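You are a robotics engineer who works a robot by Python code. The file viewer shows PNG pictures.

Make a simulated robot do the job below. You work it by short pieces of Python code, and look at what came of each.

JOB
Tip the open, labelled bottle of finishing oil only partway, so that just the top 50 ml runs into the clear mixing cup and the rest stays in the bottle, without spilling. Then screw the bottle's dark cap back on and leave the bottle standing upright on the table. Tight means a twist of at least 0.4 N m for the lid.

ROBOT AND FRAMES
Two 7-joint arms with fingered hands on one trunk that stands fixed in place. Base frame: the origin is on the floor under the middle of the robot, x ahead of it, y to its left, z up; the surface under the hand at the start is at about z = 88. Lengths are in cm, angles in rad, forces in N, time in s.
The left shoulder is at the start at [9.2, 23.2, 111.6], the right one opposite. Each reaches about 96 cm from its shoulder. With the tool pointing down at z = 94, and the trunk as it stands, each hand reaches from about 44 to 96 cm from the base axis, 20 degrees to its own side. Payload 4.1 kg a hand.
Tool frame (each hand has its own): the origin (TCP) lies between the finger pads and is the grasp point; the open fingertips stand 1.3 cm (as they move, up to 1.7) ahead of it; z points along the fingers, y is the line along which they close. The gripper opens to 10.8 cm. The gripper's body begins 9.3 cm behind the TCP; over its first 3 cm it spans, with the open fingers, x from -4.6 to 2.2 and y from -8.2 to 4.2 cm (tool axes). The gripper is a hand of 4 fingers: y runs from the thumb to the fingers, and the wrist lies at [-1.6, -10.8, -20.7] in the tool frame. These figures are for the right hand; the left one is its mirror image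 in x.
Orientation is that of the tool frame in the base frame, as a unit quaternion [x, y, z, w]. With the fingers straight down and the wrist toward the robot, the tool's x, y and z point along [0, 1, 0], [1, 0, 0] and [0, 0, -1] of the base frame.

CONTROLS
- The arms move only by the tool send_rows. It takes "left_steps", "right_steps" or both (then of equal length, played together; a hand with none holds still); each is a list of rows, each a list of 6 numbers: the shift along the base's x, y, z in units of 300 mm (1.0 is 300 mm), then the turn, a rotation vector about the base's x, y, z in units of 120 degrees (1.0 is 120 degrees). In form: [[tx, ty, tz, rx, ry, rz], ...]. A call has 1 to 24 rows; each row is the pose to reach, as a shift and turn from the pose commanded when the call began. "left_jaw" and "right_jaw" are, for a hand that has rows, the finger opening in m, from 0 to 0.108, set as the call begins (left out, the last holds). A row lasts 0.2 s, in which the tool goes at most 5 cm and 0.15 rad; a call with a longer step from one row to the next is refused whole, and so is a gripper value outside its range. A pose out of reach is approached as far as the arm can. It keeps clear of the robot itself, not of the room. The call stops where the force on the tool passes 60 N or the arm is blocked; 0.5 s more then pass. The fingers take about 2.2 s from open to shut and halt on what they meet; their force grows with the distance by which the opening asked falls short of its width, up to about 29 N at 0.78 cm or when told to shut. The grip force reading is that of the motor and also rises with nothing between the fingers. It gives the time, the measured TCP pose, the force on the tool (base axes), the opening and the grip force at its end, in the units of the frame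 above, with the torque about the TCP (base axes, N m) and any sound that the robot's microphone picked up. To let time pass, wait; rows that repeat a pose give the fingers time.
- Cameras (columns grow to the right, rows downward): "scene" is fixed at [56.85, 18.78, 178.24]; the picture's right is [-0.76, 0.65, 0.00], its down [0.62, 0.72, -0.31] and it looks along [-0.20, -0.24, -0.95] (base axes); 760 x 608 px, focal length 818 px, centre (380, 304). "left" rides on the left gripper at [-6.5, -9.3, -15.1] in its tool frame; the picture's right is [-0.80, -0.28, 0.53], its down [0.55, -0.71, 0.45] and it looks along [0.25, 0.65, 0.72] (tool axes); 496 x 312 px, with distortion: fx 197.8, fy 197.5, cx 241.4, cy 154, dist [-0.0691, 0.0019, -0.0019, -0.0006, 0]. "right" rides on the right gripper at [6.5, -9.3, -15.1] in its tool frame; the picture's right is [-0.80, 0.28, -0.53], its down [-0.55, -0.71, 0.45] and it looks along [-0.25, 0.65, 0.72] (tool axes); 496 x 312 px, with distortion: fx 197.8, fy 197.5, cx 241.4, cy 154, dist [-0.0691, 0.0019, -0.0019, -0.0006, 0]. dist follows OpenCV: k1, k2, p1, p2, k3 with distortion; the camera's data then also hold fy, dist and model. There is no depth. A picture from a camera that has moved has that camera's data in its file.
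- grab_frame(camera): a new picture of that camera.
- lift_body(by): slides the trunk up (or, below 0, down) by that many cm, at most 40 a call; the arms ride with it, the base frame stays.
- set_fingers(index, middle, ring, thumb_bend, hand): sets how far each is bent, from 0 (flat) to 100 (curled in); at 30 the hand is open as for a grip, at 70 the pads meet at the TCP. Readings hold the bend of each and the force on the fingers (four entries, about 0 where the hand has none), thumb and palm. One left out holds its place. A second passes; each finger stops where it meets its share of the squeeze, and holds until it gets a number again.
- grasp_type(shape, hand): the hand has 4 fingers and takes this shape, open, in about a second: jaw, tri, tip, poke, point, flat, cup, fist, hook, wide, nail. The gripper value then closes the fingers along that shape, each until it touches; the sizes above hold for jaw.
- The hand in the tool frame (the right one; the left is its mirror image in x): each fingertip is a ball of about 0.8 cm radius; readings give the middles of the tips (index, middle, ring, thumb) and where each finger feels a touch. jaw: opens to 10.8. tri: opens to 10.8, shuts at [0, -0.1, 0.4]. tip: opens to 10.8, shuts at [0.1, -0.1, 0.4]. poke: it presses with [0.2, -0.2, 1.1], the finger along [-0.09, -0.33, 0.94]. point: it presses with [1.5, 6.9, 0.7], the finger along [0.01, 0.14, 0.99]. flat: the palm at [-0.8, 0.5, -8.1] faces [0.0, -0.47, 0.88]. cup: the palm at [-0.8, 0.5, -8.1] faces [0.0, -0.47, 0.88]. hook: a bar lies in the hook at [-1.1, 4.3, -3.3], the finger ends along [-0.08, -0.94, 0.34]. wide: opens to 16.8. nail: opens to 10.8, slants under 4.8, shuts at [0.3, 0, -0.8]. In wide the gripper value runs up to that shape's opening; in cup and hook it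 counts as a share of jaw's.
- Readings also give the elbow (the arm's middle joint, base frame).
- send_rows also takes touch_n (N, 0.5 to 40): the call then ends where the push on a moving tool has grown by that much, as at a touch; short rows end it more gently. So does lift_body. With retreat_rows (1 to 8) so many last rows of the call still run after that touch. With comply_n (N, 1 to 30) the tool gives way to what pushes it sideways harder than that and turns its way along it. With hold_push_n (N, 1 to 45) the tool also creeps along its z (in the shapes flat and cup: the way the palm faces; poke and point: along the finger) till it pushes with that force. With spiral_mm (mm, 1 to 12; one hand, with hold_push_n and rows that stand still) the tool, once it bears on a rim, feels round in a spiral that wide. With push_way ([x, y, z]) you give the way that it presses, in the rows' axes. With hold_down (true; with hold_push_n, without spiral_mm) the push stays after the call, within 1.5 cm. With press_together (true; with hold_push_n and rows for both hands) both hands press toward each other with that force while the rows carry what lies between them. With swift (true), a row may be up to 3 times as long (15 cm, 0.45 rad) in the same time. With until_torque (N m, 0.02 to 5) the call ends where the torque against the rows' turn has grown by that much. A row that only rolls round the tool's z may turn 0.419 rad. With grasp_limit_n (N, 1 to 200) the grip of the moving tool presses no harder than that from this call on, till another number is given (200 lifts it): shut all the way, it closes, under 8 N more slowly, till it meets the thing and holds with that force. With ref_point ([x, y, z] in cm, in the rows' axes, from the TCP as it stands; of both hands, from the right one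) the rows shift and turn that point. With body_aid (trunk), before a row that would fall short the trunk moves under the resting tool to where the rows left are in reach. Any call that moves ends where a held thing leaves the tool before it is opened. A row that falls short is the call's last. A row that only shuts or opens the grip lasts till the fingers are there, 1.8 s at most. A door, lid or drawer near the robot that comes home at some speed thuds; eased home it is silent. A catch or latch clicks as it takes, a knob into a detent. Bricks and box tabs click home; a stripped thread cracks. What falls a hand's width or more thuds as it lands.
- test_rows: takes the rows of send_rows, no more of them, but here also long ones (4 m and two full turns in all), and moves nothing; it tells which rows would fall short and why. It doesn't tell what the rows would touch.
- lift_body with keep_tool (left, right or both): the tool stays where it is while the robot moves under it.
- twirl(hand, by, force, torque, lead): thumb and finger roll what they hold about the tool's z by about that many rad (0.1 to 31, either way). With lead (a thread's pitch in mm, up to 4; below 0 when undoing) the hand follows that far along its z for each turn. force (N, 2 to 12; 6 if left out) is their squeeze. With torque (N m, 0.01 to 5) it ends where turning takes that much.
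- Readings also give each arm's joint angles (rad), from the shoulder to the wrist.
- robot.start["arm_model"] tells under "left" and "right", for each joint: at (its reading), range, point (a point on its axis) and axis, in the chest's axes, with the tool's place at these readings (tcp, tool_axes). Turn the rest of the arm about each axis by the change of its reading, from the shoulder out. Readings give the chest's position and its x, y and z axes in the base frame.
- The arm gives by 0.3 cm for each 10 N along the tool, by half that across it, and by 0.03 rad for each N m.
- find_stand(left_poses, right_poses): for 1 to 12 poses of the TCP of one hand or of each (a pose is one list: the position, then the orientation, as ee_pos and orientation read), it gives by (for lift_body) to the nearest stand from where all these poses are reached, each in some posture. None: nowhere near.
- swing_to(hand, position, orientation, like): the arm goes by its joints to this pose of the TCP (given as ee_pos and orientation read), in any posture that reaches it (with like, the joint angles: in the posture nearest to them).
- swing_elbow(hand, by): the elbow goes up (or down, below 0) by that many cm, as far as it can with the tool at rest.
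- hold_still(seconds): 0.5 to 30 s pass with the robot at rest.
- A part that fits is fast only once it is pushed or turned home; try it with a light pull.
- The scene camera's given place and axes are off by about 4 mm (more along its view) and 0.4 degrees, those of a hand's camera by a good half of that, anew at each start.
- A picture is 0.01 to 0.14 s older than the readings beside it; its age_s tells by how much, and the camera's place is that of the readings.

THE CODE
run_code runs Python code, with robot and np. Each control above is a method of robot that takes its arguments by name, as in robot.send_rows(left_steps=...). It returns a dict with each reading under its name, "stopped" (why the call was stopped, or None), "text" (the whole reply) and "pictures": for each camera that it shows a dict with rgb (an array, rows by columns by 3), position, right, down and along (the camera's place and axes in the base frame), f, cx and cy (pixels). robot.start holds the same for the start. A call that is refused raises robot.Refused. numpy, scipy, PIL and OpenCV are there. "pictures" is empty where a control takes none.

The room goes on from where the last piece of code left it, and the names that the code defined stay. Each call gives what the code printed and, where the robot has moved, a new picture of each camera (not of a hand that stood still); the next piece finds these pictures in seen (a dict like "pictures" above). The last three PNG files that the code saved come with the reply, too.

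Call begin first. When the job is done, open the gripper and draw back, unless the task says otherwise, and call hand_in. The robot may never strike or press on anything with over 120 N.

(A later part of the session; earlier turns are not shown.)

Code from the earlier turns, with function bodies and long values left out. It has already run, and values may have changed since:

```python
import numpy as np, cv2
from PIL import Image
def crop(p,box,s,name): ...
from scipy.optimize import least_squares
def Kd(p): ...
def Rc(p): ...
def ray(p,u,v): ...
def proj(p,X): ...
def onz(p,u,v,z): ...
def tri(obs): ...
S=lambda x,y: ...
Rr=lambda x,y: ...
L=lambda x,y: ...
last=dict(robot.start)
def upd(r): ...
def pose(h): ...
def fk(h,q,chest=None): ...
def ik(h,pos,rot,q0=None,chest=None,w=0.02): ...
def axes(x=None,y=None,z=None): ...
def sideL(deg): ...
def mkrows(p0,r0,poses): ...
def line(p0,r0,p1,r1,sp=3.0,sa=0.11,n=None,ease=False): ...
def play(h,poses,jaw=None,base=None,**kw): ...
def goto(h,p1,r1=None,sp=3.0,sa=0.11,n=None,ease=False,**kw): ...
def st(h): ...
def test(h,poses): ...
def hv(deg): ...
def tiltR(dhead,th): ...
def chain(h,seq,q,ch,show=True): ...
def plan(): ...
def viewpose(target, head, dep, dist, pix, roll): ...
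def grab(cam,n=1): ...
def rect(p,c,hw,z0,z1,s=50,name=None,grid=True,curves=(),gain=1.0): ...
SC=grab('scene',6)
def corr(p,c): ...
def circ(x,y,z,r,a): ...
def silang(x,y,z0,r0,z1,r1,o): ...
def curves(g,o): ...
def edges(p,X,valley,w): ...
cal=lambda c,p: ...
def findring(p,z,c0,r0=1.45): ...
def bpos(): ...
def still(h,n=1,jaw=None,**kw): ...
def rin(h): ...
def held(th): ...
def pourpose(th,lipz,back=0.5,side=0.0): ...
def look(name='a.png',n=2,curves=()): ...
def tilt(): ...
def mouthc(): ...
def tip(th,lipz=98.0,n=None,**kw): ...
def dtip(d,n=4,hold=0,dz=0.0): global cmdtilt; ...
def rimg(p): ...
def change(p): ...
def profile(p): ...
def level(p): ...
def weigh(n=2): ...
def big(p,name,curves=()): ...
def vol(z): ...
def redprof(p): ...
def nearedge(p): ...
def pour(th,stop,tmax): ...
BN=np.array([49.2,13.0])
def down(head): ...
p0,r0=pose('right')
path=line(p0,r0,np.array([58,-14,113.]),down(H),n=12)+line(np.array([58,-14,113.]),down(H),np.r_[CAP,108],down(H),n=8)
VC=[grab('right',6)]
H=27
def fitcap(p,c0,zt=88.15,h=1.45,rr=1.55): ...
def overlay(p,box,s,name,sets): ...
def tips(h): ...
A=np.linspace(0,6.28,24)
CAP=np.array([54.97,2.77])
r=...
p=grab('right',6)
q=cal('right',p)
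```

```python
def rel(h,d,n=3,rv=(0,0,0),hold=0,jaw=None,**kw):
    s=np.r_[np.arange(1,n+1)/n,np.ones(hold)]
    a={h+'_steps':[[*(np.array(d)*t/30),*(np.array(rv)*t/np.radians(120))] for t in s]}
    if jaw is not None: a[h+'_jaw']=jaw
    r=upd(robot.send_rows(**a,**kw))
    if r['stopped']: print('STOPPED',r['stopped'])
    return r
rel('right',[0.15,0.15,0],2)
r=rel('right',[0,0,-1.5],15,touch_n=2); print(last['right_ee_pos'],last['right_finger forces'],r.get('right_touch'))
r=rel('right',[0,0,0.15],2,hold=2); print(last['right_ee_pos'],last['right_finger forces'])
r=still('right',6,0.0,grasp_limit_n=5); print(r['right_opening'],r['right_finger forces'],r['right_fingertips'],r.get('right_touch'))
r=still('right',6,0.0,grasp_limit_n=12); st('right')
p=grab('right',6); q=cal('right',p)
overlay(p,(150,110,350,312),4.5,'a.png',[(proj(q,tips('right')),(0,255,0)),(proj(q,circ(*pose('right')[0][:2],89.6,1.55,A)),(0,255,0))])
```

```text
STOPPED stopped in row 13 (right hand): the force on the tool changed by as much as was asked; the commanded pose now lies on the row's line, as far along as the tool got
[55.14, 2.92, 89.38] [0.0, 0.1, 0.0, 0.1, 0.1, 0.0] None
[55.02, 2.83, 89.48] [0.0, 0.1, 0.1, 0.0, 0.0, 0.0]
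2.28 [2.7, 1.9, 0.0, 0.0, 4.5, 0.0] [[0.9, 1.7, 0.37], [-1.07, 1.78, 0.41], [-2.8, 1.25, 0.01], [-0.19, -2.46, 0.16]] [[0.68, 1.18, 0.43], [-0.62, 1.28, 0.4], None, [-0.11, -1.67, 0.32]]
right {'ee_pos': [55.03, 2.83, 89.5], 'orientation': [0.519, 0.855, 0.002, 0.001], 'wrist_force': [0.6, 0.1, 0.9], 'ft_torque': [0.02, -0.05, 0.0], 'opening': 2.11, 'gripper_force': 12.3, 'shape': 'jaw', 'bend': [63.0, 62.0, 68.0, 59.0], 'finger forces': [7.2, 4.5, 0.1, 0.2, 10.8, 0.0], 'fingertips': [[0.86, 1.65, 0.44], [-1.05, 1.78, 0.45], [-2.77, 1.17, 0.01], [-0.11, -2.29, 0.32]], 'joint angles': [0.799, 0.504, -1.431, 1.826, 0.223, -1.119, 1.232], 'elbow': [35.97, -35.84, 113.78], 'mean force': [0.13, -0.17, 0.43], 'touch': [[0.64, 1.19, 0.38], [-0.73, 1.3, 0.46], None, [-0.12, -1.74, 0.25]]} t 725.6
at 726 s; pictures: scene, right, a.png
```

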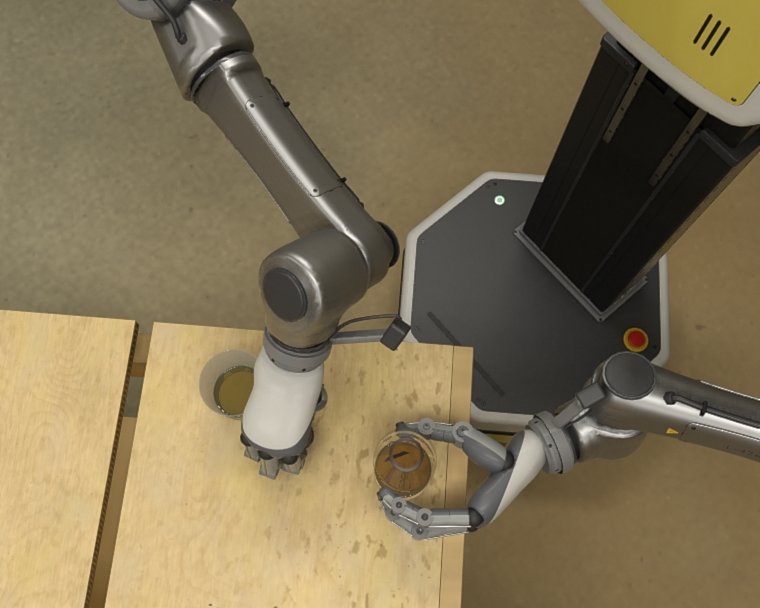

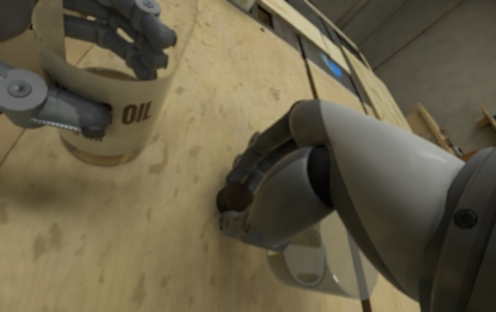

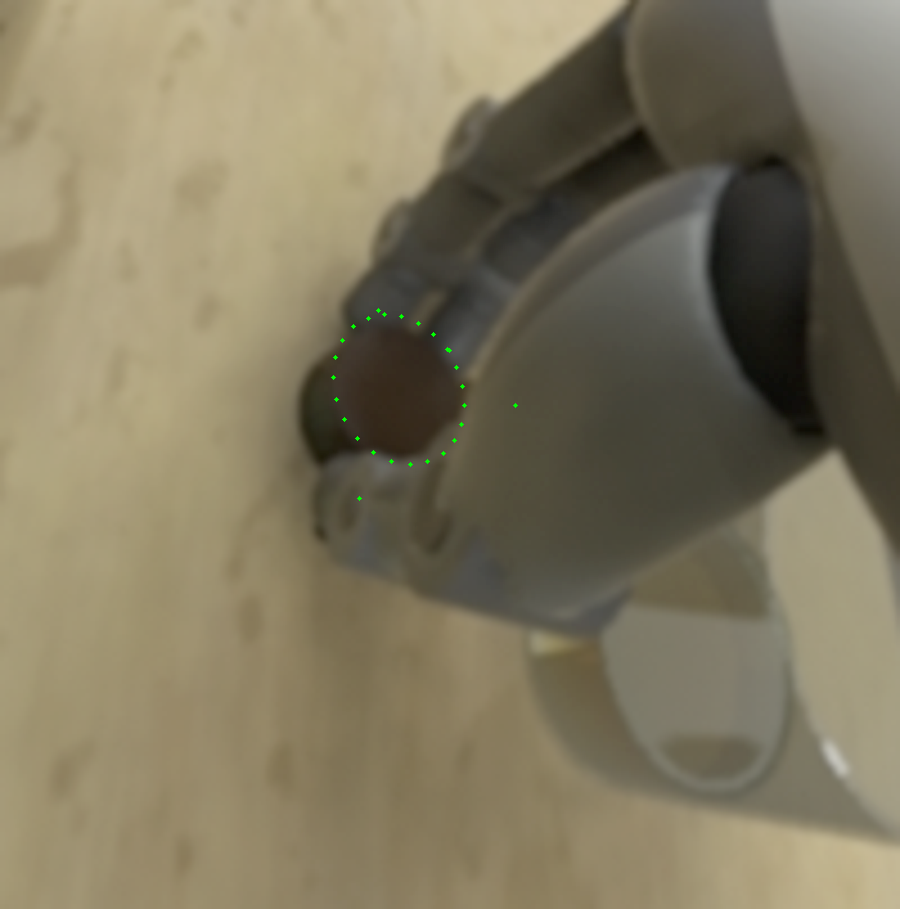

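```python
CT=np.array([-0.1,-0.19,1.33])  # cap bottom centre in tool
r=rel('right',[0,0,3],8); print(last['right_finger forces'],last['right_touch'])
r=goto('right',np.r_[pose('right')[0][:2],111],down(H),sp=2)
bN=findring(cal('scene',grab('scene',3)),103.1,BN); print(bN)
def capto(xy,zb,head): rot=down(head); return np.r_[xy,zb]-rot.apply(CT),rot
r=goto('right',*capto(bN[:2],109,60),sp=1.5,sa=0.08); st('right')
print({k:v for k,v in last.items() if 'allow' in k})
for h1,h2 in ((150,-30),(130,-10)):
    test('right',[capto(bN[:2],108,h) for h in np.linspace(60,h1,6)]+[capto(bN[:2],104,h) for h in np.linspace(h1,h2,16)])
pl=grab('left',6); p=grab('right',6); q=cal('right',p)
rect(pl,bN[:2],5,100,114,60,'b.png',gain=1.3)
print(findring(q,103.1,bN[:2]))
overlay(p,(130,110,330,312),4.5,'a.png',[(proj(q,tips('right')),(0,255,0)),(proj(q,circ(*bN[:2],103.1,1.45,A)),(0,255,0))])
```

```text
[7.0, 5.0, 0.0, 0.0, 11.4, 0.0] [[0.74, 1.08, 0.4], [-0.7, 1.27, 0.39], None, [-0.28, -1.7, 0.16]]
[48.9   13.112  1.503]
right {'ee_pos': [48.88, 13.21, 110.32], 'orientation': [0.258, 0.966, 0.001, 0.0], 'wrist_force': [0.2, -0.2, -0.6], 'ft_torque': [-0.01, 0.03, 0.01], 'opening': 2.09, 'gripper_force': 11.8, 'shape': 'jaw', 'bend': [63.0, 62.0, 68.0, 59.0], 'finger forces': [7.0, 4.9, 0.0, 0.1, 11.4, 0.0], 'fingertips': [[0.86, 1.65, 0.44], [-0.86, 1.84, 0.39], [-2.77, 1.17, 0.01], [-0.1, -2.16, 0.3]], 'joint angles': [1.173, 0.468, -1.274, 2.129, 0.78, -1.218, 0.848], 'elbow': [44.66, -30.84, 126.02], 'mean force': [0.13, -0.17, 0.43], 'touch': [[0.77, 1.19, 0.43], [-0.67, 1.37, 0.44], None, [-0.16, -1.69, 0.31]]} t 732.5
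{"left joints allow a turn about the tool's z of": [6.283, -3.491], "right joints allow a turn about the tool's z of": [2.094, -3.665]}
every row is in reach
right fingertips at the last pose, as now bent (base frame): [[51.1, 13.1, 104.9], [50.2, 11.5, 105.0], [48.7, 10.2, 105.4], [47.2, 14.2, 105.1]]
every row is in reach
right fingertips at the last pose, as now bent (base frame): [[51.0, 13.8, 104.9], [50.7, 12.0, 105.0], [49.7, 10.3, 105.4], [46.9, 13.5, 105.1]]
[48.665 12.96   1.45 ]
at 732 s; pictures: scene, right, b.png, a.png
```

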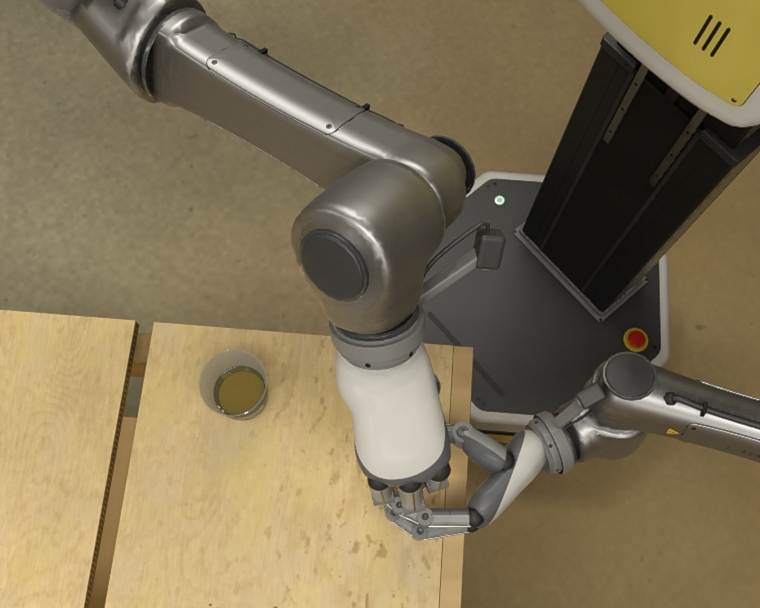

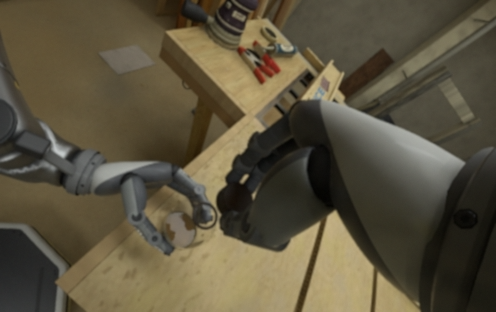

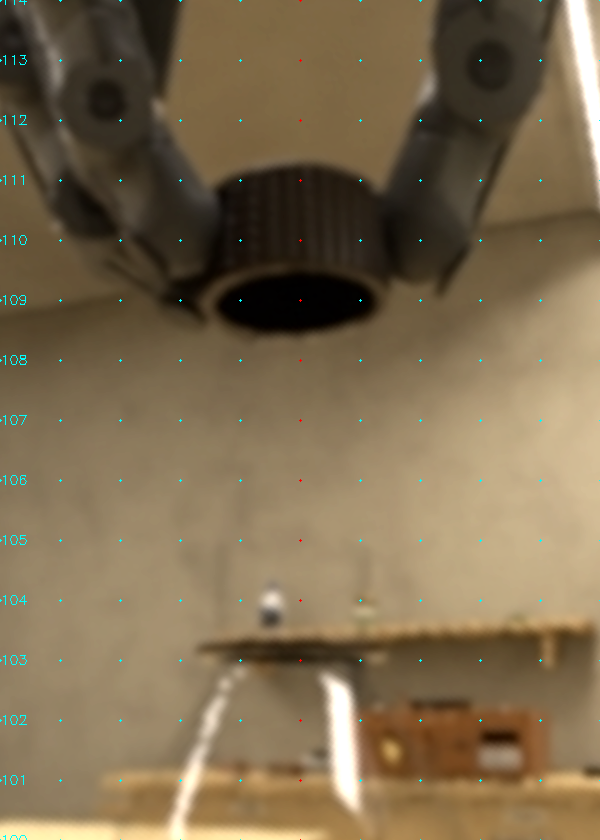

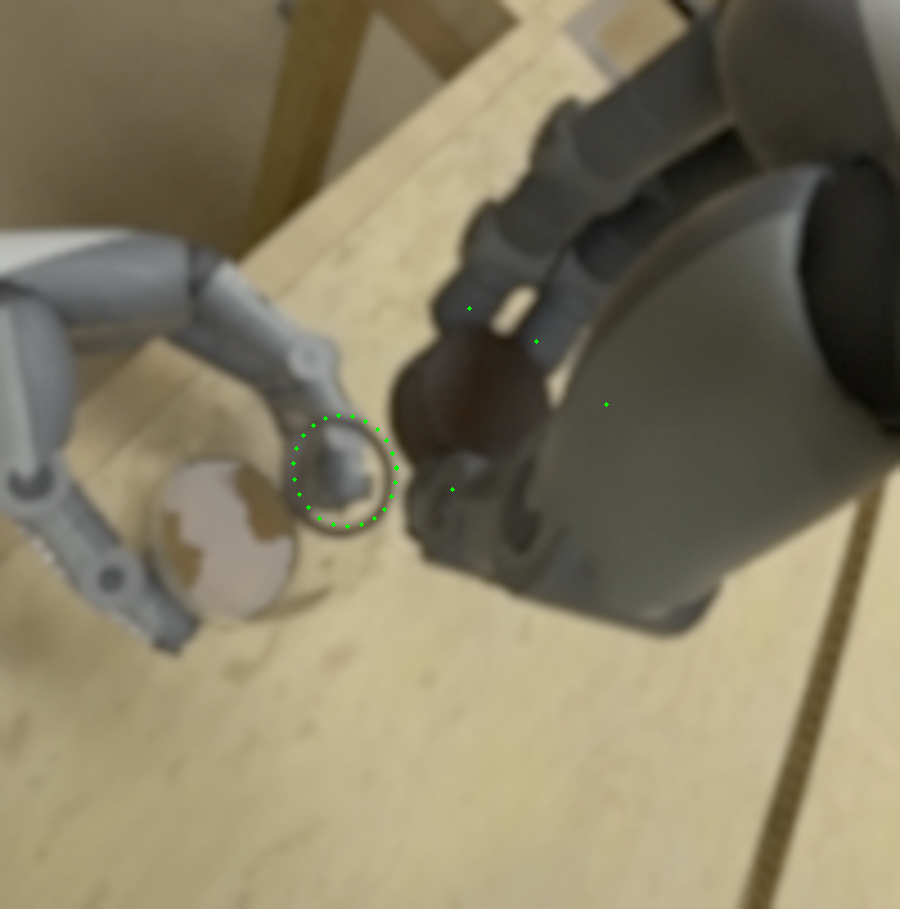

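```python
OB=[]
for h in (20,60,100,140):
    r=goto('right',*capto([48.8,13.05],108.3,h),sp=1.0,sa=0.1); r=still('right',2)
    pl=grab('left',6); p=grab('right',6); OB.append((h,pose('right'),pl,p))
    print(h,pose('right')[0],findring(cal('right',p),103.1,[48.7,13.0]),last['right_touch'])
ims=[rect(o[2],[48.9,13.1],3,101.5,112,65,gain=1.7) for o in OB]
Image.fromarray(np.hstack(ims)).save('a.png')
```

```text
20 [ 49.1   13.39 109.7 ] [48.758 13.01   1.453] [[0.64, 1.13, 0.34], [-0.75, 1.32, 0.34], None, [-0.2, -1.67, 0.3]]
60 [ 48.81  13.21 109.55] [48.631 13.095  1.469] [[0.71, 1.26, 0.43], [-0.67, 1.24, 0.39], None, [-0.24, -1.63, 0.27]]
100 [ 48.48  13.18 109.69] [48.839 13.109  1.455] [[0.74, 1.17, 0.35], [-0.74, 1.31, 0.44], None, [-0.21, -1.73, 0.33]]
140 [ 48.71  13.07 109.74] [48.794 12.918  1.43 ] [[0.93, 1.2, 0.39], [-0.64, 1.32, 0.36], None, [-0.2, -1.78, 0.24]]
at 744 s; pictures: scene, right, a.png
```

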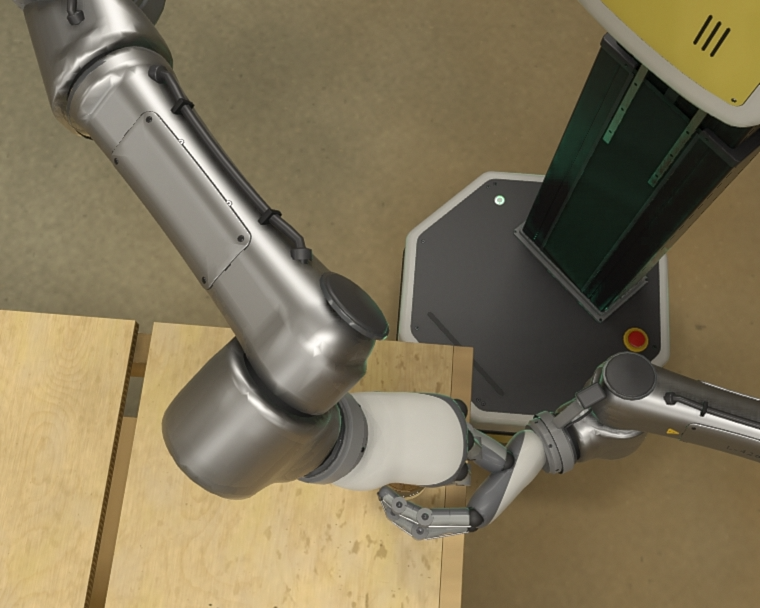

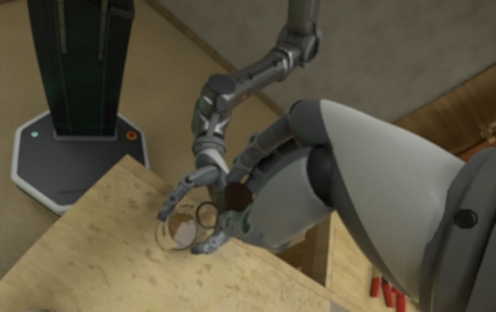

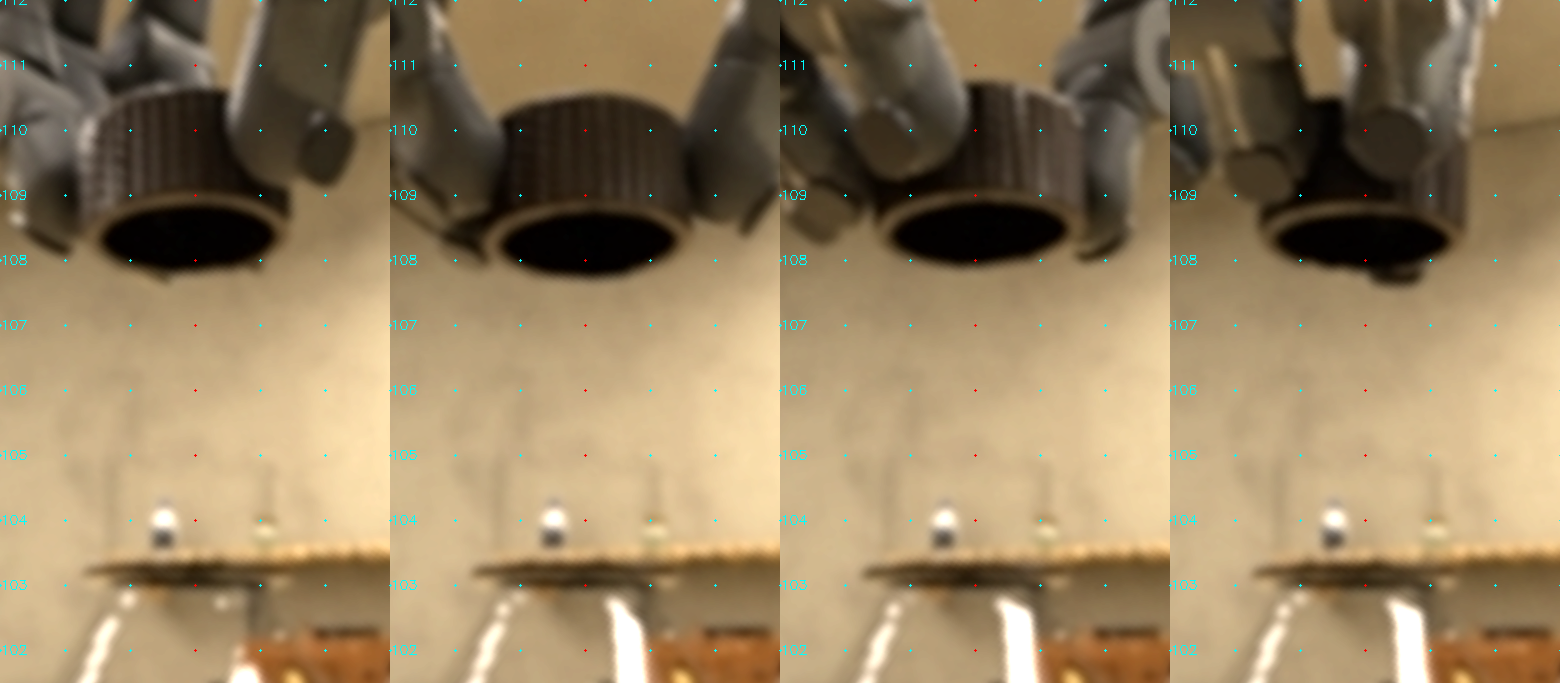

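```python
NK=np.array([48.82,13.11]); H=140
r=goto('right',*capto(NK,105.35,H),sp=0.5,touch_n=2); r=still('right',2)
print(pose('right')[0],pose('right')[0]+pose('right')[1].apply(CT))
pl=grab('left',6); p=grab('right',6); q=cal('right',p)
rect(pl,[48.9,13.1],3,101,109,100,'a.png',gain=1.5)
overlay(p,(180,150,290,260),8,'b.png',[(proj(q,circ(*NK,103.1,1.45,A)),(0,255,0)),(proj(q,circ(*NK,105.35,1.55,A)),(255,0,0))])
```

```text
[ 48.46  13.15 106.54] [ 48.673  13.112 105.21 ]
at 747 s; pictures: scene, right, a.png, b.png
```

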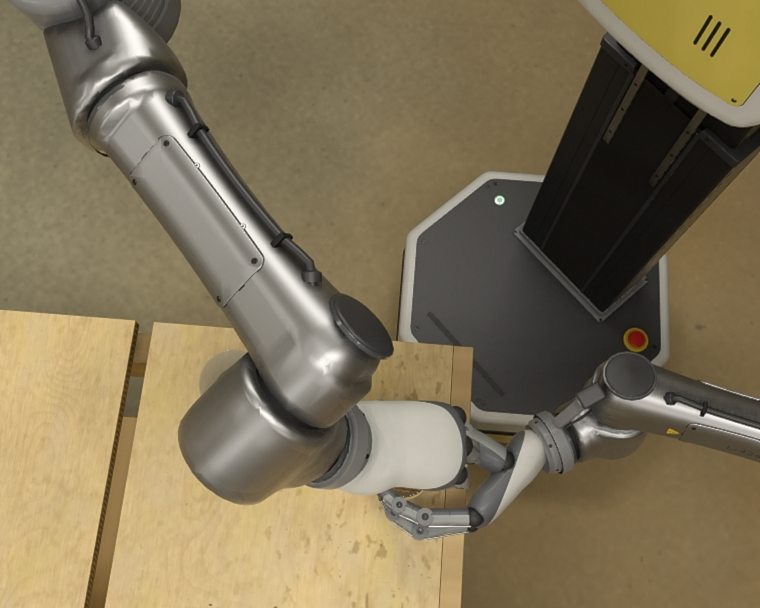

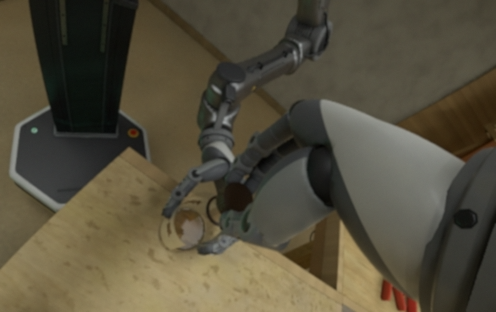

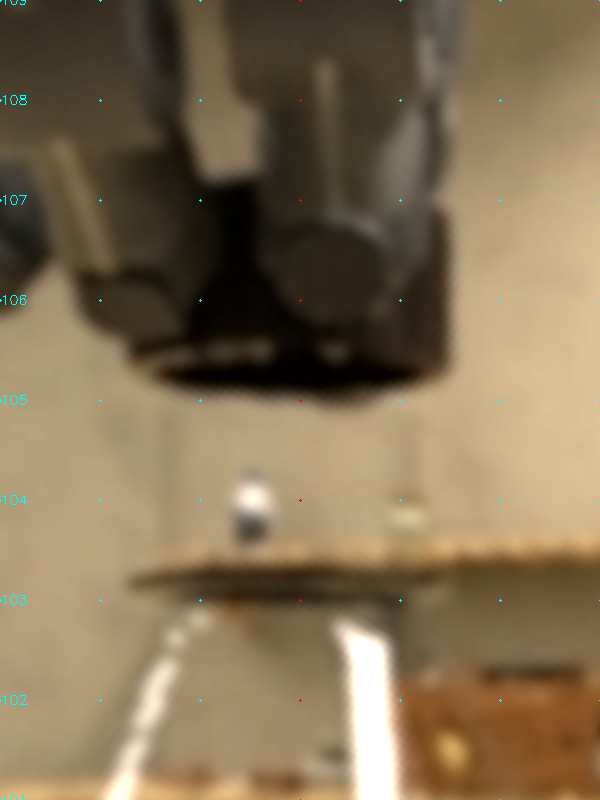

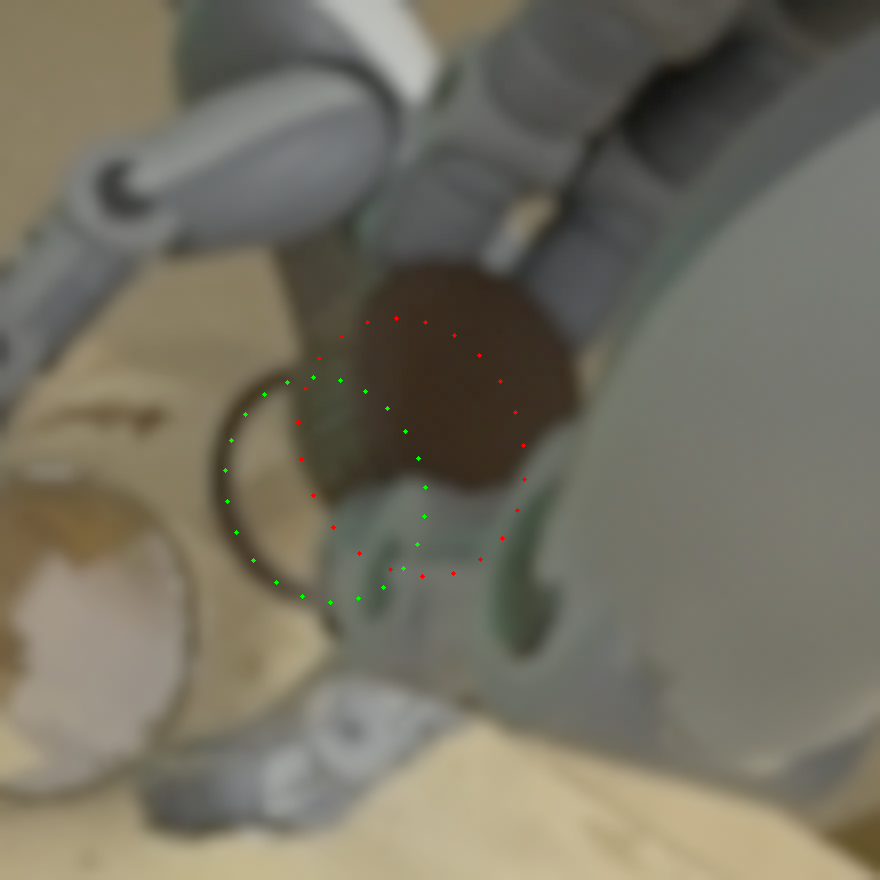

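```python
r=rel('right',[0,0,-1.8],18,touch_n=3)
r=upd(robot.hold_still(seconds=2))
def rep():
    p,r_=pose('right'); y=r_.apply([0,1,0])
    print('t',last['clock'],'cap',(p+r_.apply(CT)).round(2),'head',round(np.degrees(np.arctan2(y[1],y[0])),1),'F',last['right_wrist_force'],last.get('right_mean force'),'T',last['right_ft_torque'],'| L F',last['left_wrist_force'],'T',last['left_ft_torque'],'ff',last['right_finger forces'])
rep()
pl=grab('left',6); rect(pl,[48.9,13.1],3,101,109,100,'a.png',gain=1.5);
```

```text
STOPPED stopped in row 7 (right hand): the force on the tool changed by as much as was asked; the commanded pose now lies on the row's line, as far along as the tool got
t 750.7 cap [ 48.8   13.16 104.86] head 140.2 F [-0.3, 0.5, 0.8] [-0.23, -0.17, 1.52] T [0.0, 0.01, -0.02] | L F [-0.1, -0.2, 0.3] T [-0.06, 0.04, -0.02] ff [7.1, 4.8, 0.0, 0.0, 11.0, 0.0]
at 751 s; pictures: scene, right, a.png
```

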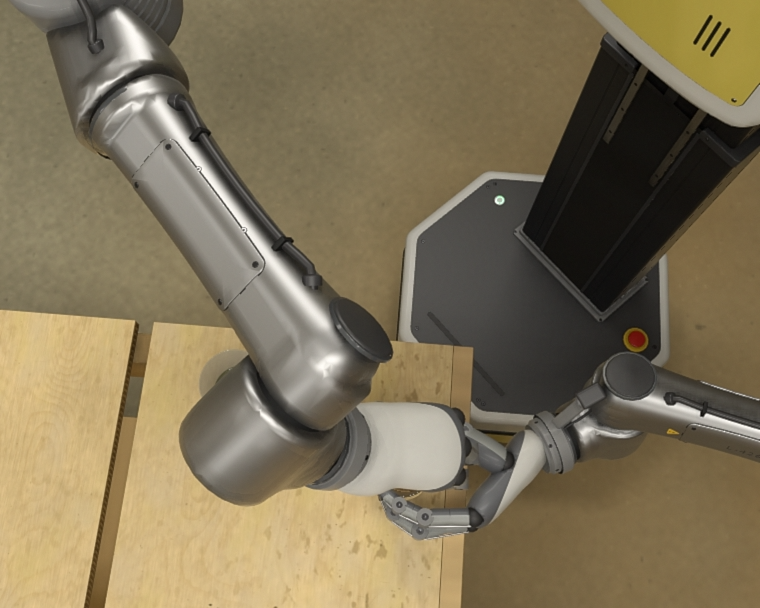

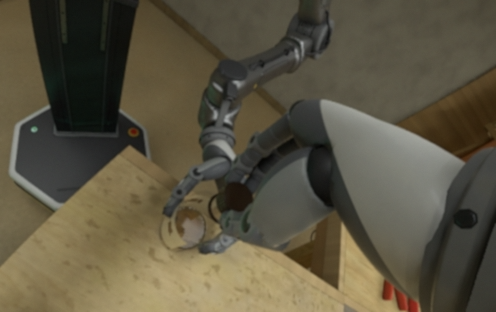

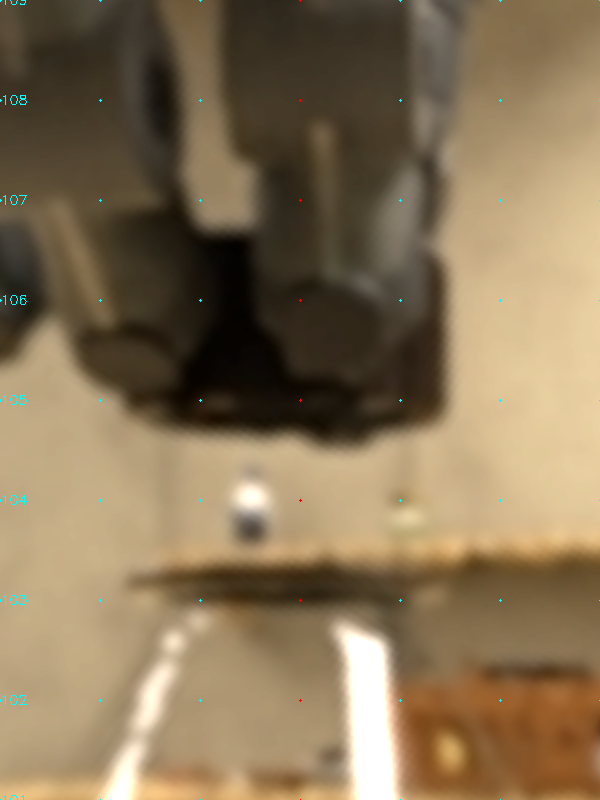

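```python
r=still('right',4,0.0,grasp_limit_n=22); rep(); print(last['right_touch'])
r=still('right',4,hold_push_n=6,spiral_mm=3); print([ (k,v) for k,v in r.items() if not k.startswith(('left_','right_','chest','trunk')) and k not in('text','pictures')]); rep(); print(last['right_touch'])
pl=grab('left',6); rect(pl,[48.9,13.1],3,101,109,100,'a.png',gain=1.5);
```

```text
t 752.0 cap [ 48.8   13.17 104.84] head 140.2 F [0.6, -0.8, 0.8] [-0.27, -0.09, 0.86] T [0.01, -0.01, 0.0] | L F [-0.1, -0.6, 1.0] T [-0.04, -0.01, 0.05] ff [13.0, 9.1, 0.0, 0.1, 20.3, 0.0]
[[0.7, 1.28, 0.36], [-0.68, 1.38, 0.45], None, [-0.09, -1.65, 0.23]]
STOPPED stopped in row 4 (right hand): it sank and bears again, or is held from two sides; the commanded pose is now the measured one
[('stopped', 'stopped in row 4 (right hand): it sank and bears again, or is held from two sides; the commanded pose is now the measured one'), ('clock', 758.6), ("right joints allow a turn about the tool's z of", [3.491, -2.269]), ('the right tool went since the first touch', [0.19, 0.12, -0.83]), ('stopped in row 4 (right hand)', 'it sank and bears again, or is held from two sides; the commanded pose is now the measured one')]
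t 758.6 cap [ 48.86  13.16 103.87] head 140.2 F [-1.4, -1.5, 0.4] [-0.31, -0.42, 3.41] T [0.01, -0.02, 0.01] | L F [1.6, 0.3, 1.2] T [0.0, 0.04, 0.0] ff [13.4, 9.4, 0.0, 0.0, 20.6, 0.1]
[[0.73, 1.21, 0.4], [-0.67, 1.29, 0.43], None, [-0.12, -1.6, 0.29]]
at 759 s; pictures: scene, right, a.png
```

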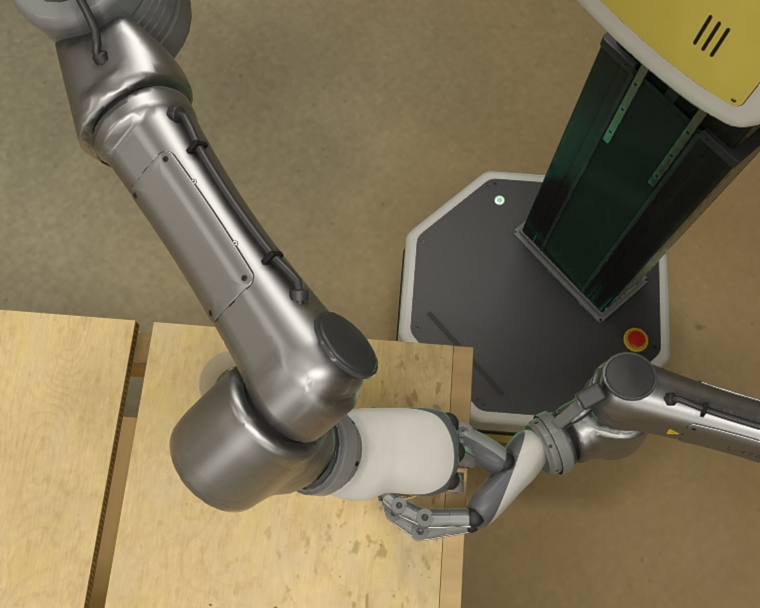

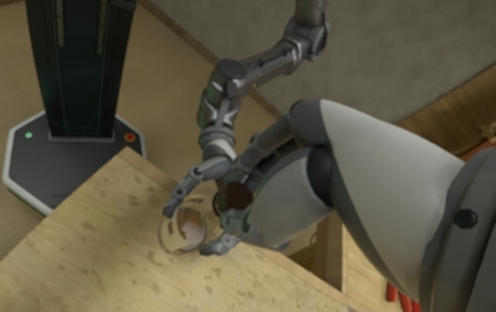

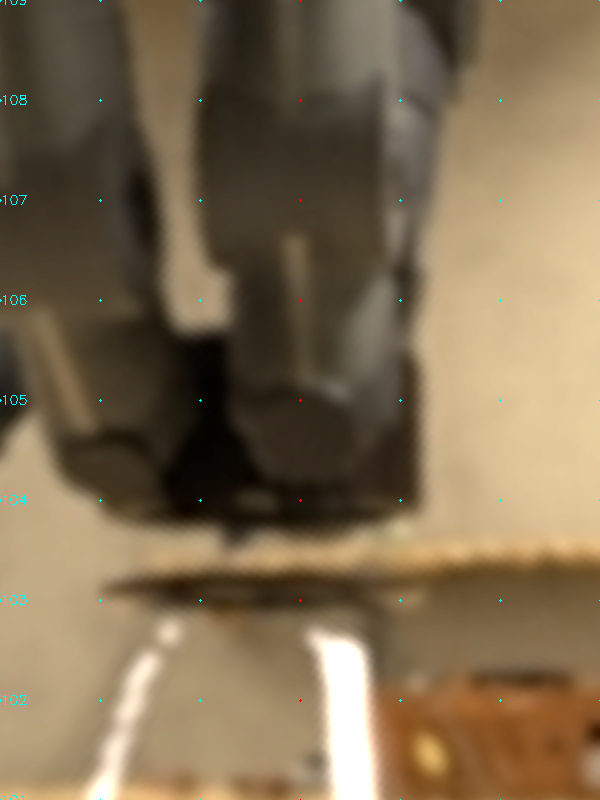

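```python
CT=np.array([-0.05,-0.13,1.33])
def turn(deg,step=6,**kw):
    n=int(np.ceil(abs(deg)/step)); p,r_=pose('right')
    r=upd(robot.send_rows(right_steps=[[0,0,0,0,0,deg*(i+1)/n/120] for i in range(n)],ref_point=list(r_.apply(CT)),**kw))
    ex=[(k,v) for k,v in r.items() if not k.startswith(('left_','right_','chest','trunk')) and k not in('text','pictures','clock') and 'allow' not in k and v is not None]
    if ex: print(ex)
    rep(); return r
for i in range(3):
    r=turn(-47,hold_push_n=4,until_torque=0.3)
    if r['stopped']: break
print(last['right_touch'])
pl=grab('left',6); rect(pl,[48.9,13.1],3,101,109,100,'a.png',gain=1.5);
```

```text
t 760.7 cap [ 48.83  13.42 103.92] head 93.1 F [-1.2, -1.0, 3.0] [-0.31, -0.42, 3.41] T [-0.01, 0.0, 0.03] | L F [0.9, 0.3, 0.0] T [-0.07, 0.13, -0.04] ff [12.4, 8.6, 0.0, 0.0, 20.9, 0.1]
t 762.8 cap [ 48.77  13.47 103.77] head 46.3 F [0.6, -1.2, 3.6] [-0.31, -0.42, 3.41] T [0.0, 0.0, 0.01] | L F [-1.6, 0.1, -0.8] T [0.02, -0.02, -0.03] ff [12.8, 10.2, 0.0, 0.1, 20.4, 0.0]
t 764.9 cap [ 48.86  13.36 103.63] head -1.1 F [0.7, 0.5, 3.7] [-0.31, -0.42, 3.41] T [0.0, 0.01, 0.04] | L F [-1.2, 0.3, 0.0] T [-0.02, 0.05, -0.06] ff [12.8, 10.0, 0.0, 0.0, 19.6, 0.1]
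[[0.86, 1.17, 0.42], [-0.64, 1.21, 0.45], None, [-0.09, -1.64, 0.31]]
at 765 s; pictures: scene, right, a.png
```

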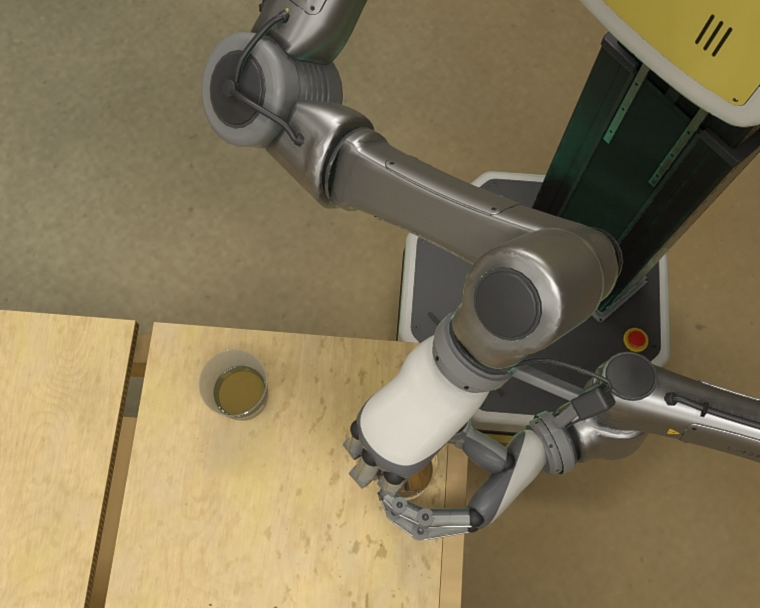

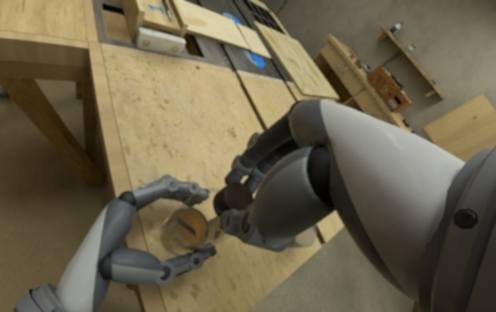

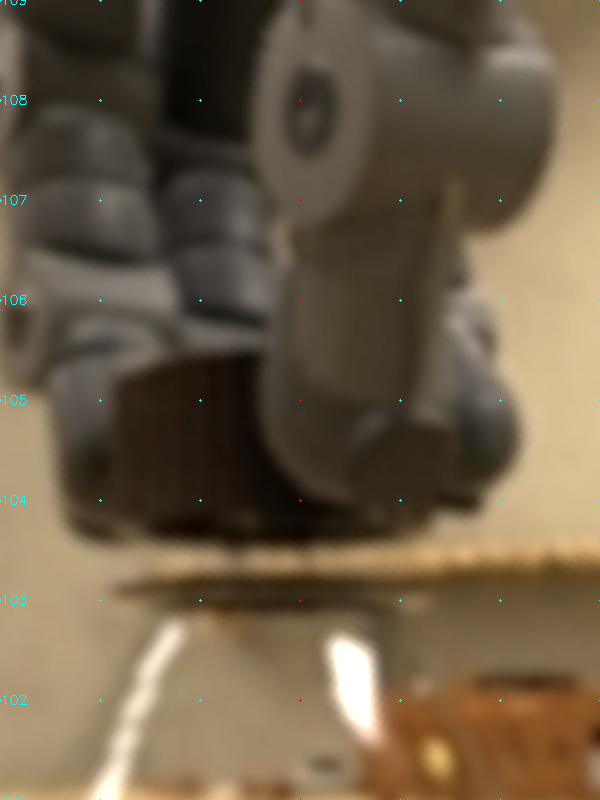

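```python
def regrip(back,force=24,dz=0.0):
    r=rel('right',[0,0,0.1],1,hold=1)
    r=still('right',2,0.05)
    n=int(np.ceil(back/7.5)); p,r_=pose('right')
    r=upd(robot.send_rows(right_steps=[[0,0,dz*(i+1)/n/30,0,0,back*(i+1)/n/120] for i in range(n)],ref_point=list(r_.apply(CT))))
    if r['stopped']: print(r['stopped'])
    pl=grab('left',4)
    r=still('right',5,0.0,grasp_limit_n=6); r=still('right',4,0.0,grasp_limit_n=force); rep(); print(last['right_touch'])
    return pl
pl0=regrip(140)
for i in range(3):
    r=turn(-47,step=5,hold_push_n=4,until_torque=0.3)
    if r['stopped']: break
print(last['right_touch'],last['left_touch'])
pl=grab('left',6); Image.fromarray(np.hstack([rect(p_,[48.9,13.1],3,101,109,100,gain=1.5) for p_ in (pl0,pl)])).save('a.png')
```

```text
t 776.1 cap [ 49.    13.38 103.59] head 139.0 F [1.6, -0.2, 0.9] [1.6, 0.0, 0.2] T [0.0, -0.04, -0.05] | L F [-1.4, -0.1, 2.0] T [0.04, -0.04, 0.03] ff [11.4, 5.4, 0.0, 0.0, 17.2, 0.0]
[[0.79, 1.39, 0.44], [-0.64, 1.37, 0.38], None, [0.05, -1.47, 0.4]]
t 778.7 cap [ 48.8   13.26 103.59] head 92.3 F [2.1, -1.4, 4.1] [1.6, 0.0, 0.2] T [-0.03, -0.03, 0.04] | L F [-1.2, 1.4, 1.7] T [0.02, -0.05, -0.04] ff [15.6, 7.6, 0.1, 0.0, 22.5, 0.0]
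t 781.2 cap [ 48.75  13.34 103.46] head 45.2 F [0.3, -2.5, 4.2] [1.6, 0.0, 0.2] T [-0.06, -0.01, 0.03] | L F [-1.8, 2.5, 1.4] T [-0.04, 0.01, -0.06] ff [13.7, 6.3, 0.1, 0.0, 22.2, 0.0]
[('stopped', 'stopped in row 9 (right hand): the torque grew by the amount asked; the commanded pose is now the measured one'), ('stopped in row 9 (right hand)', 'the torque grew by the amount asked; the commanded pose is now the measured one')]
t 784.5 cap [ 48.66  13.32 103.54] head 7.9 F [-0.6, -0.6, -0.3] [1.6, 0.0, 0.2] T [0.0, -0.04, 0.24] | L F [-0.2, -0.3, -0.2] T [0.03, 0.05, -0.24] ff [15.1, 6.7, 0.0, 0.0, 20.1, 0.0]
[[0.78, 1.31, 0.39], [-0.72, 1.35, 0.39], None, [-0.09, -1.51, 0.3]] [[-0.92, 2.49, 0.28], [0.91, 2.51, 0.23], [2.62, 2.62, -0.23], [0.29, -3.12, 0.11]]
at 784 s; pictures: scene, right, a.png
```

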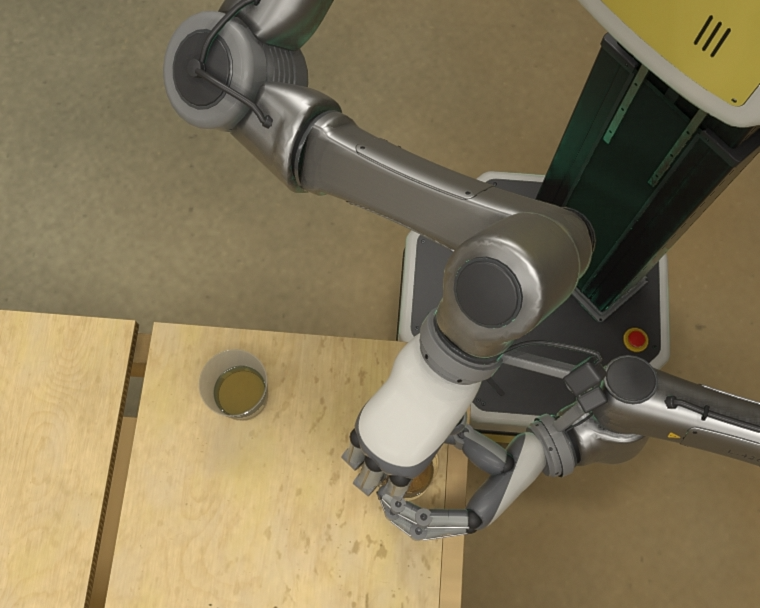

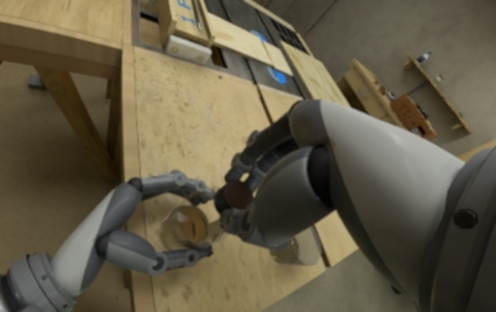

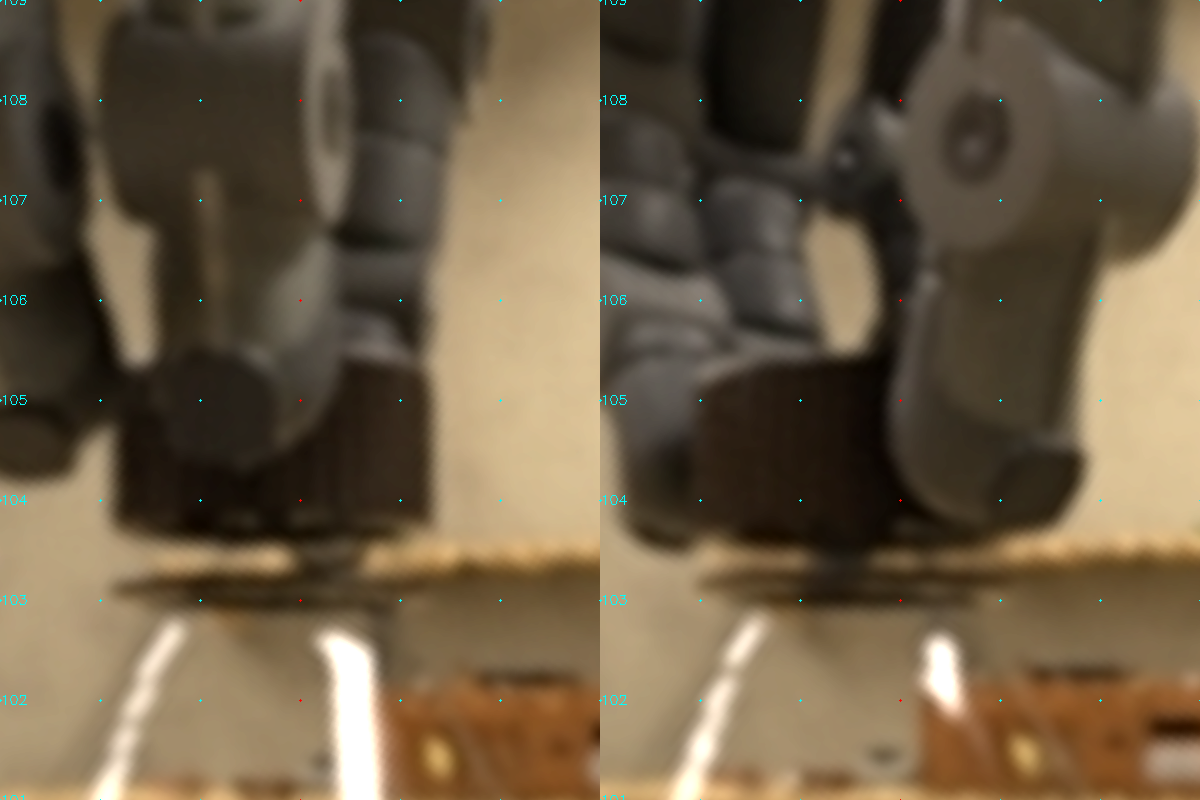

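```python
r=turn(4,step=2)
pl0=regrip(60,force=29)
r=still('left',4,0.0,grasp_limit_n=28); print(last['left_finger forces'],last['left_touch'])
def tq(n=4):
    v=[(lambda r:(r['right_ft_torque'][2],r['left_ft_torque'][2]))(upd(robot.hold_still(seconds=0.5))) for i in range(n)]
    return np.mean(v,0)
print('start',tq())
for i in range(14):
    r=turn(-2.5,step=1.25)
    t_=tq(3); print(i,t_,last['right_gripper_force'])
    if r['stopped'] or min(t_[0],-t_[1])>0.53 or max(t_[0],-t_[1])>0.62: break
print(tq(8),last['right_touch'],last['left_touch'])
pl=grab('left',6); Image.fromarray(np.hstack([rect(p_,[48.9,13.1],3,101,109,100,gain=1.5) for p_ in (pl0,pl)])).save('a.png')
```

```text
t 785.4 cap [ 48.64  13.28 103.54] head 11.7 F [-0.2, -0.5, 0.3] [1.6, 0.0, 0.2] T [0.01, -0.04, 0.07] | L F [-0.2, 0.1, 0.0] T [0.0, 0.04, -0.06] ff [15.2, 7.7, 0.1, 0.1, 20.5, 0.0]
t 794.1 cap [ 48.85  13.27 103.52] head 71.5 F [0.5, 0.2, -0.6] [0.71, 0.24, -0.12] T [-0.04, -0.01, 0.0] | L F [0.1, -0.6, 1.0] T [0.02, -0.04, -0.01] ff [11.4, 6.1, 0.1, 0.1, 17.4, 0.0]
[[0.78, 1.36, 0.39], [-0.66, 1.3, 0.35], None, [0.01, -1.63, 0.29]]
[14.7, 7.8, 3.6, 0.0, 25.2, 0.0] [[-0.9, 2.39, 0.22], [0.94, 2.54, 0.16], [2.69, 2.58, -0.16], [0.31, -3.2, -0.15]]
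start [ 0.003 -0.003]
t 799.1 cap [ 48.74  13.21 103.51] head 69.4 F [0.1, -1.9, 1.1] [0.71, -1.03, -0.44] T [0.0, -0.04, 0.03] | L F [0.0, -0.2, 0.7] T [-0.02, -0.03, 0.0] ff [11.6, 6.9, 0.0, 0.0, 18.1, 0.0]
0 [ 0.01  -0.023] 19.9
t 801.5 cap [ 48.85  13.38 103.56] head 66.6 F [0.3, -1.0, 0.2] [0.84, -0.7, 0.1] T [-0.01, 0.03, 0.09] | L F [-0.4, 2.0, 1.0] T [-0.07, 0.05, -0.07] ff [14.5, 7.9, 0.1, 0.0, 22.9, 0.1]
1 [ 0.1   -0.113] 29.3
t 803.9 cap [ 48.84  13.39 103.56] head 64.3 F [-0.8, -0.4, -1.0] [-0.7, -0.57, 0.05] T [-0.02, -0.02, 0.21] | L F [0.3, 0.0, 0.0] T [-0.05, 0.08, -0.18] ff [16.9, 10.3, 0.1, 0.1, 24.8, 0.1]
2 [ 0.173 -0.187] 28.7
t 806.4 cap [ 48.84  13.39 103.56] head 62.2 F [-0.5, -1.5, -0.1] [0.08, -0.28, 0.31] T [-0.05, 0.01, 0.27] | L F [0.4, 0.1, 0.6] T [-0.02, 0.04, -0.27] ff [17.3, 9.8, 0.1, 0.0, 24.5, 0.1]
3 [ 0.203 -0.233] 29.2
t 808.8 cap [ 48.79  13.34 103.57] head 59.5 F [0.7, -0.8, 0.1] [-0.16, -0.67, 0.43] T [0.01, -0.01, 0.28] | L F [-0.8, -0.1, 0.8] T [0.03, -0.05, -0.29] ff [16.7, 9.1, 0.1, 0.0, 24.1, 0.0]
4 [ 0.287 -0.263] 28.9
t 811.2 cap [ 48.81  13.41 103.56] head 57.4 F [1.1, -1.4, -0.2] [0.41, -0.13, 0.14] T [-0.02, -0.01, 0.38] | L F [-1.1, 0.5, 0.1] T [-0.04, 0.01, -0.36] ff [16.5, 8.5, 0.0, 0.0, 24.6, 0.0]
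5 [ 0.377 -0.407] 29.2
t 813.7 cap [ 48.75  13.32 103.52] head 54.7 F [1.1, 0.4, -0.3] [0.02, -0.33, -0.18] T [-0.01, 0.01, 0.48] | L F [-1.0, 0.3, -0.5] T [0.06, -0.01, -0.44] ff [20.6, 10.2, 0.0, 0.0, 25.2, 0.0]
6 [ 0.427 -0.433] 29.5
t 816.1 cap [ 48.8   13.22 103.59] head 52.3 F [0.2, 0.2, 1.3] [0.72, 0.08, -0.06] T [0.02, 0.01, 0.41] | L F [-0.9, 0.3, 0.6] T [0.01, -0.02, -0.4] ff [16.7, 9.1, 0.0, 0.0, 25.0, 0.0]
7 [ 0.393 -0.393] 28.4
t 818.5 cap [ 48.75  13.25 103.61] head 49.8 F [1.2, -0.6, -0.5] [-0.23, -0.24, 0.41] T [0.0, 0.03, 0.45] | L F [-0.4, 0.8, 1.0] T [-0.02, -0.02, -0.45] ff [18.0, 9.0, 0.0, 0.0, 25.4, 0.0]
8 [ 0.46  -0.453] 29.3
t 821.0 cap [ 48.63  13.38 103.57] head 47.7 F [1.5, -0.1, 0.8] [0.95, -0.16, -0.29] T [-0.02, -0.04, 0.5] | L F [-1.1, -0.4, 0.6] T [-0.01, -0.05, -0.43] ff [20.9, 9.7, 0.0, 0.0, 26.2, 0.0]
9 [ 0.52  -0.497] 29.2
t 823.4 cap [ 48.69  13.33 103.55] head 45.0 F [0.2, 0.9, 0.8] [0.56, 0.19, 0.15] T [-0.01, 0.02, 0.55] | L F [-0.2, 0.0, -0.8] T [0.03, 0.04, -0.51] ff [21.6, 9.5, 0.1, 0.0, 26.6, 0.0]
10 [ 0.5   -0.497] 29.3
t 825.8 cap [ 48.63  13.39 103.56] head 42.4 F [1.3, -1.1, 0.2] [0.02, 0.59, -0.24] T [-0.03, 0.03, 0.51] | L F [-1.3, 0.8, -0.6] T [0.01, 0.03, -0.44] ff [20.3, 9.2, 0.1, 0.0, 25.2, 0.0]
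11 [ 0.44 -0.45] 29.2
t 828.3 cap [ 48.83  13.36 103.57] head 38.9 F [0.1, 2.3, 0.4] [-0.5, 0.08, 0.06] T [0.07, 0.04, -0.17] | L F [0.7, -2.4, -0.6] T [0.05, -0.04, 0.2] ff [19.9, 14.7, 0.0, 0.0, 26.6, 0.0]
12 [-0.153  0.203] 29.2
t 830.9 cap [ 48.79  13.34 103.56] head 36.2 F [-0.4, 0.2, 0.2] [-0.61, 0.98, -0.25] T [0.11, -0.03, -0.19] | L F [0.6, -0.4, -0.4] T [-0.01, 0.02, 0.16] ff [17.7, 13.5, 0.1, 0.1, 26.2, 0.1]
13 [-0.163  0.16 ] 28.6
[-0.174  0.185] [[0.87, 1.35, 0.45], [-0.7, 1.28, 0.28], None, [-0.09, -1.58, 0.17]] [[-1.02, 2.28, -0.41], [0.82, 1.89, 0.01], [2.58, 2.13, -0.41], [0.16, -2.77, -1.35]]
at 836 s; pictures: scene, right, left, a.png
```

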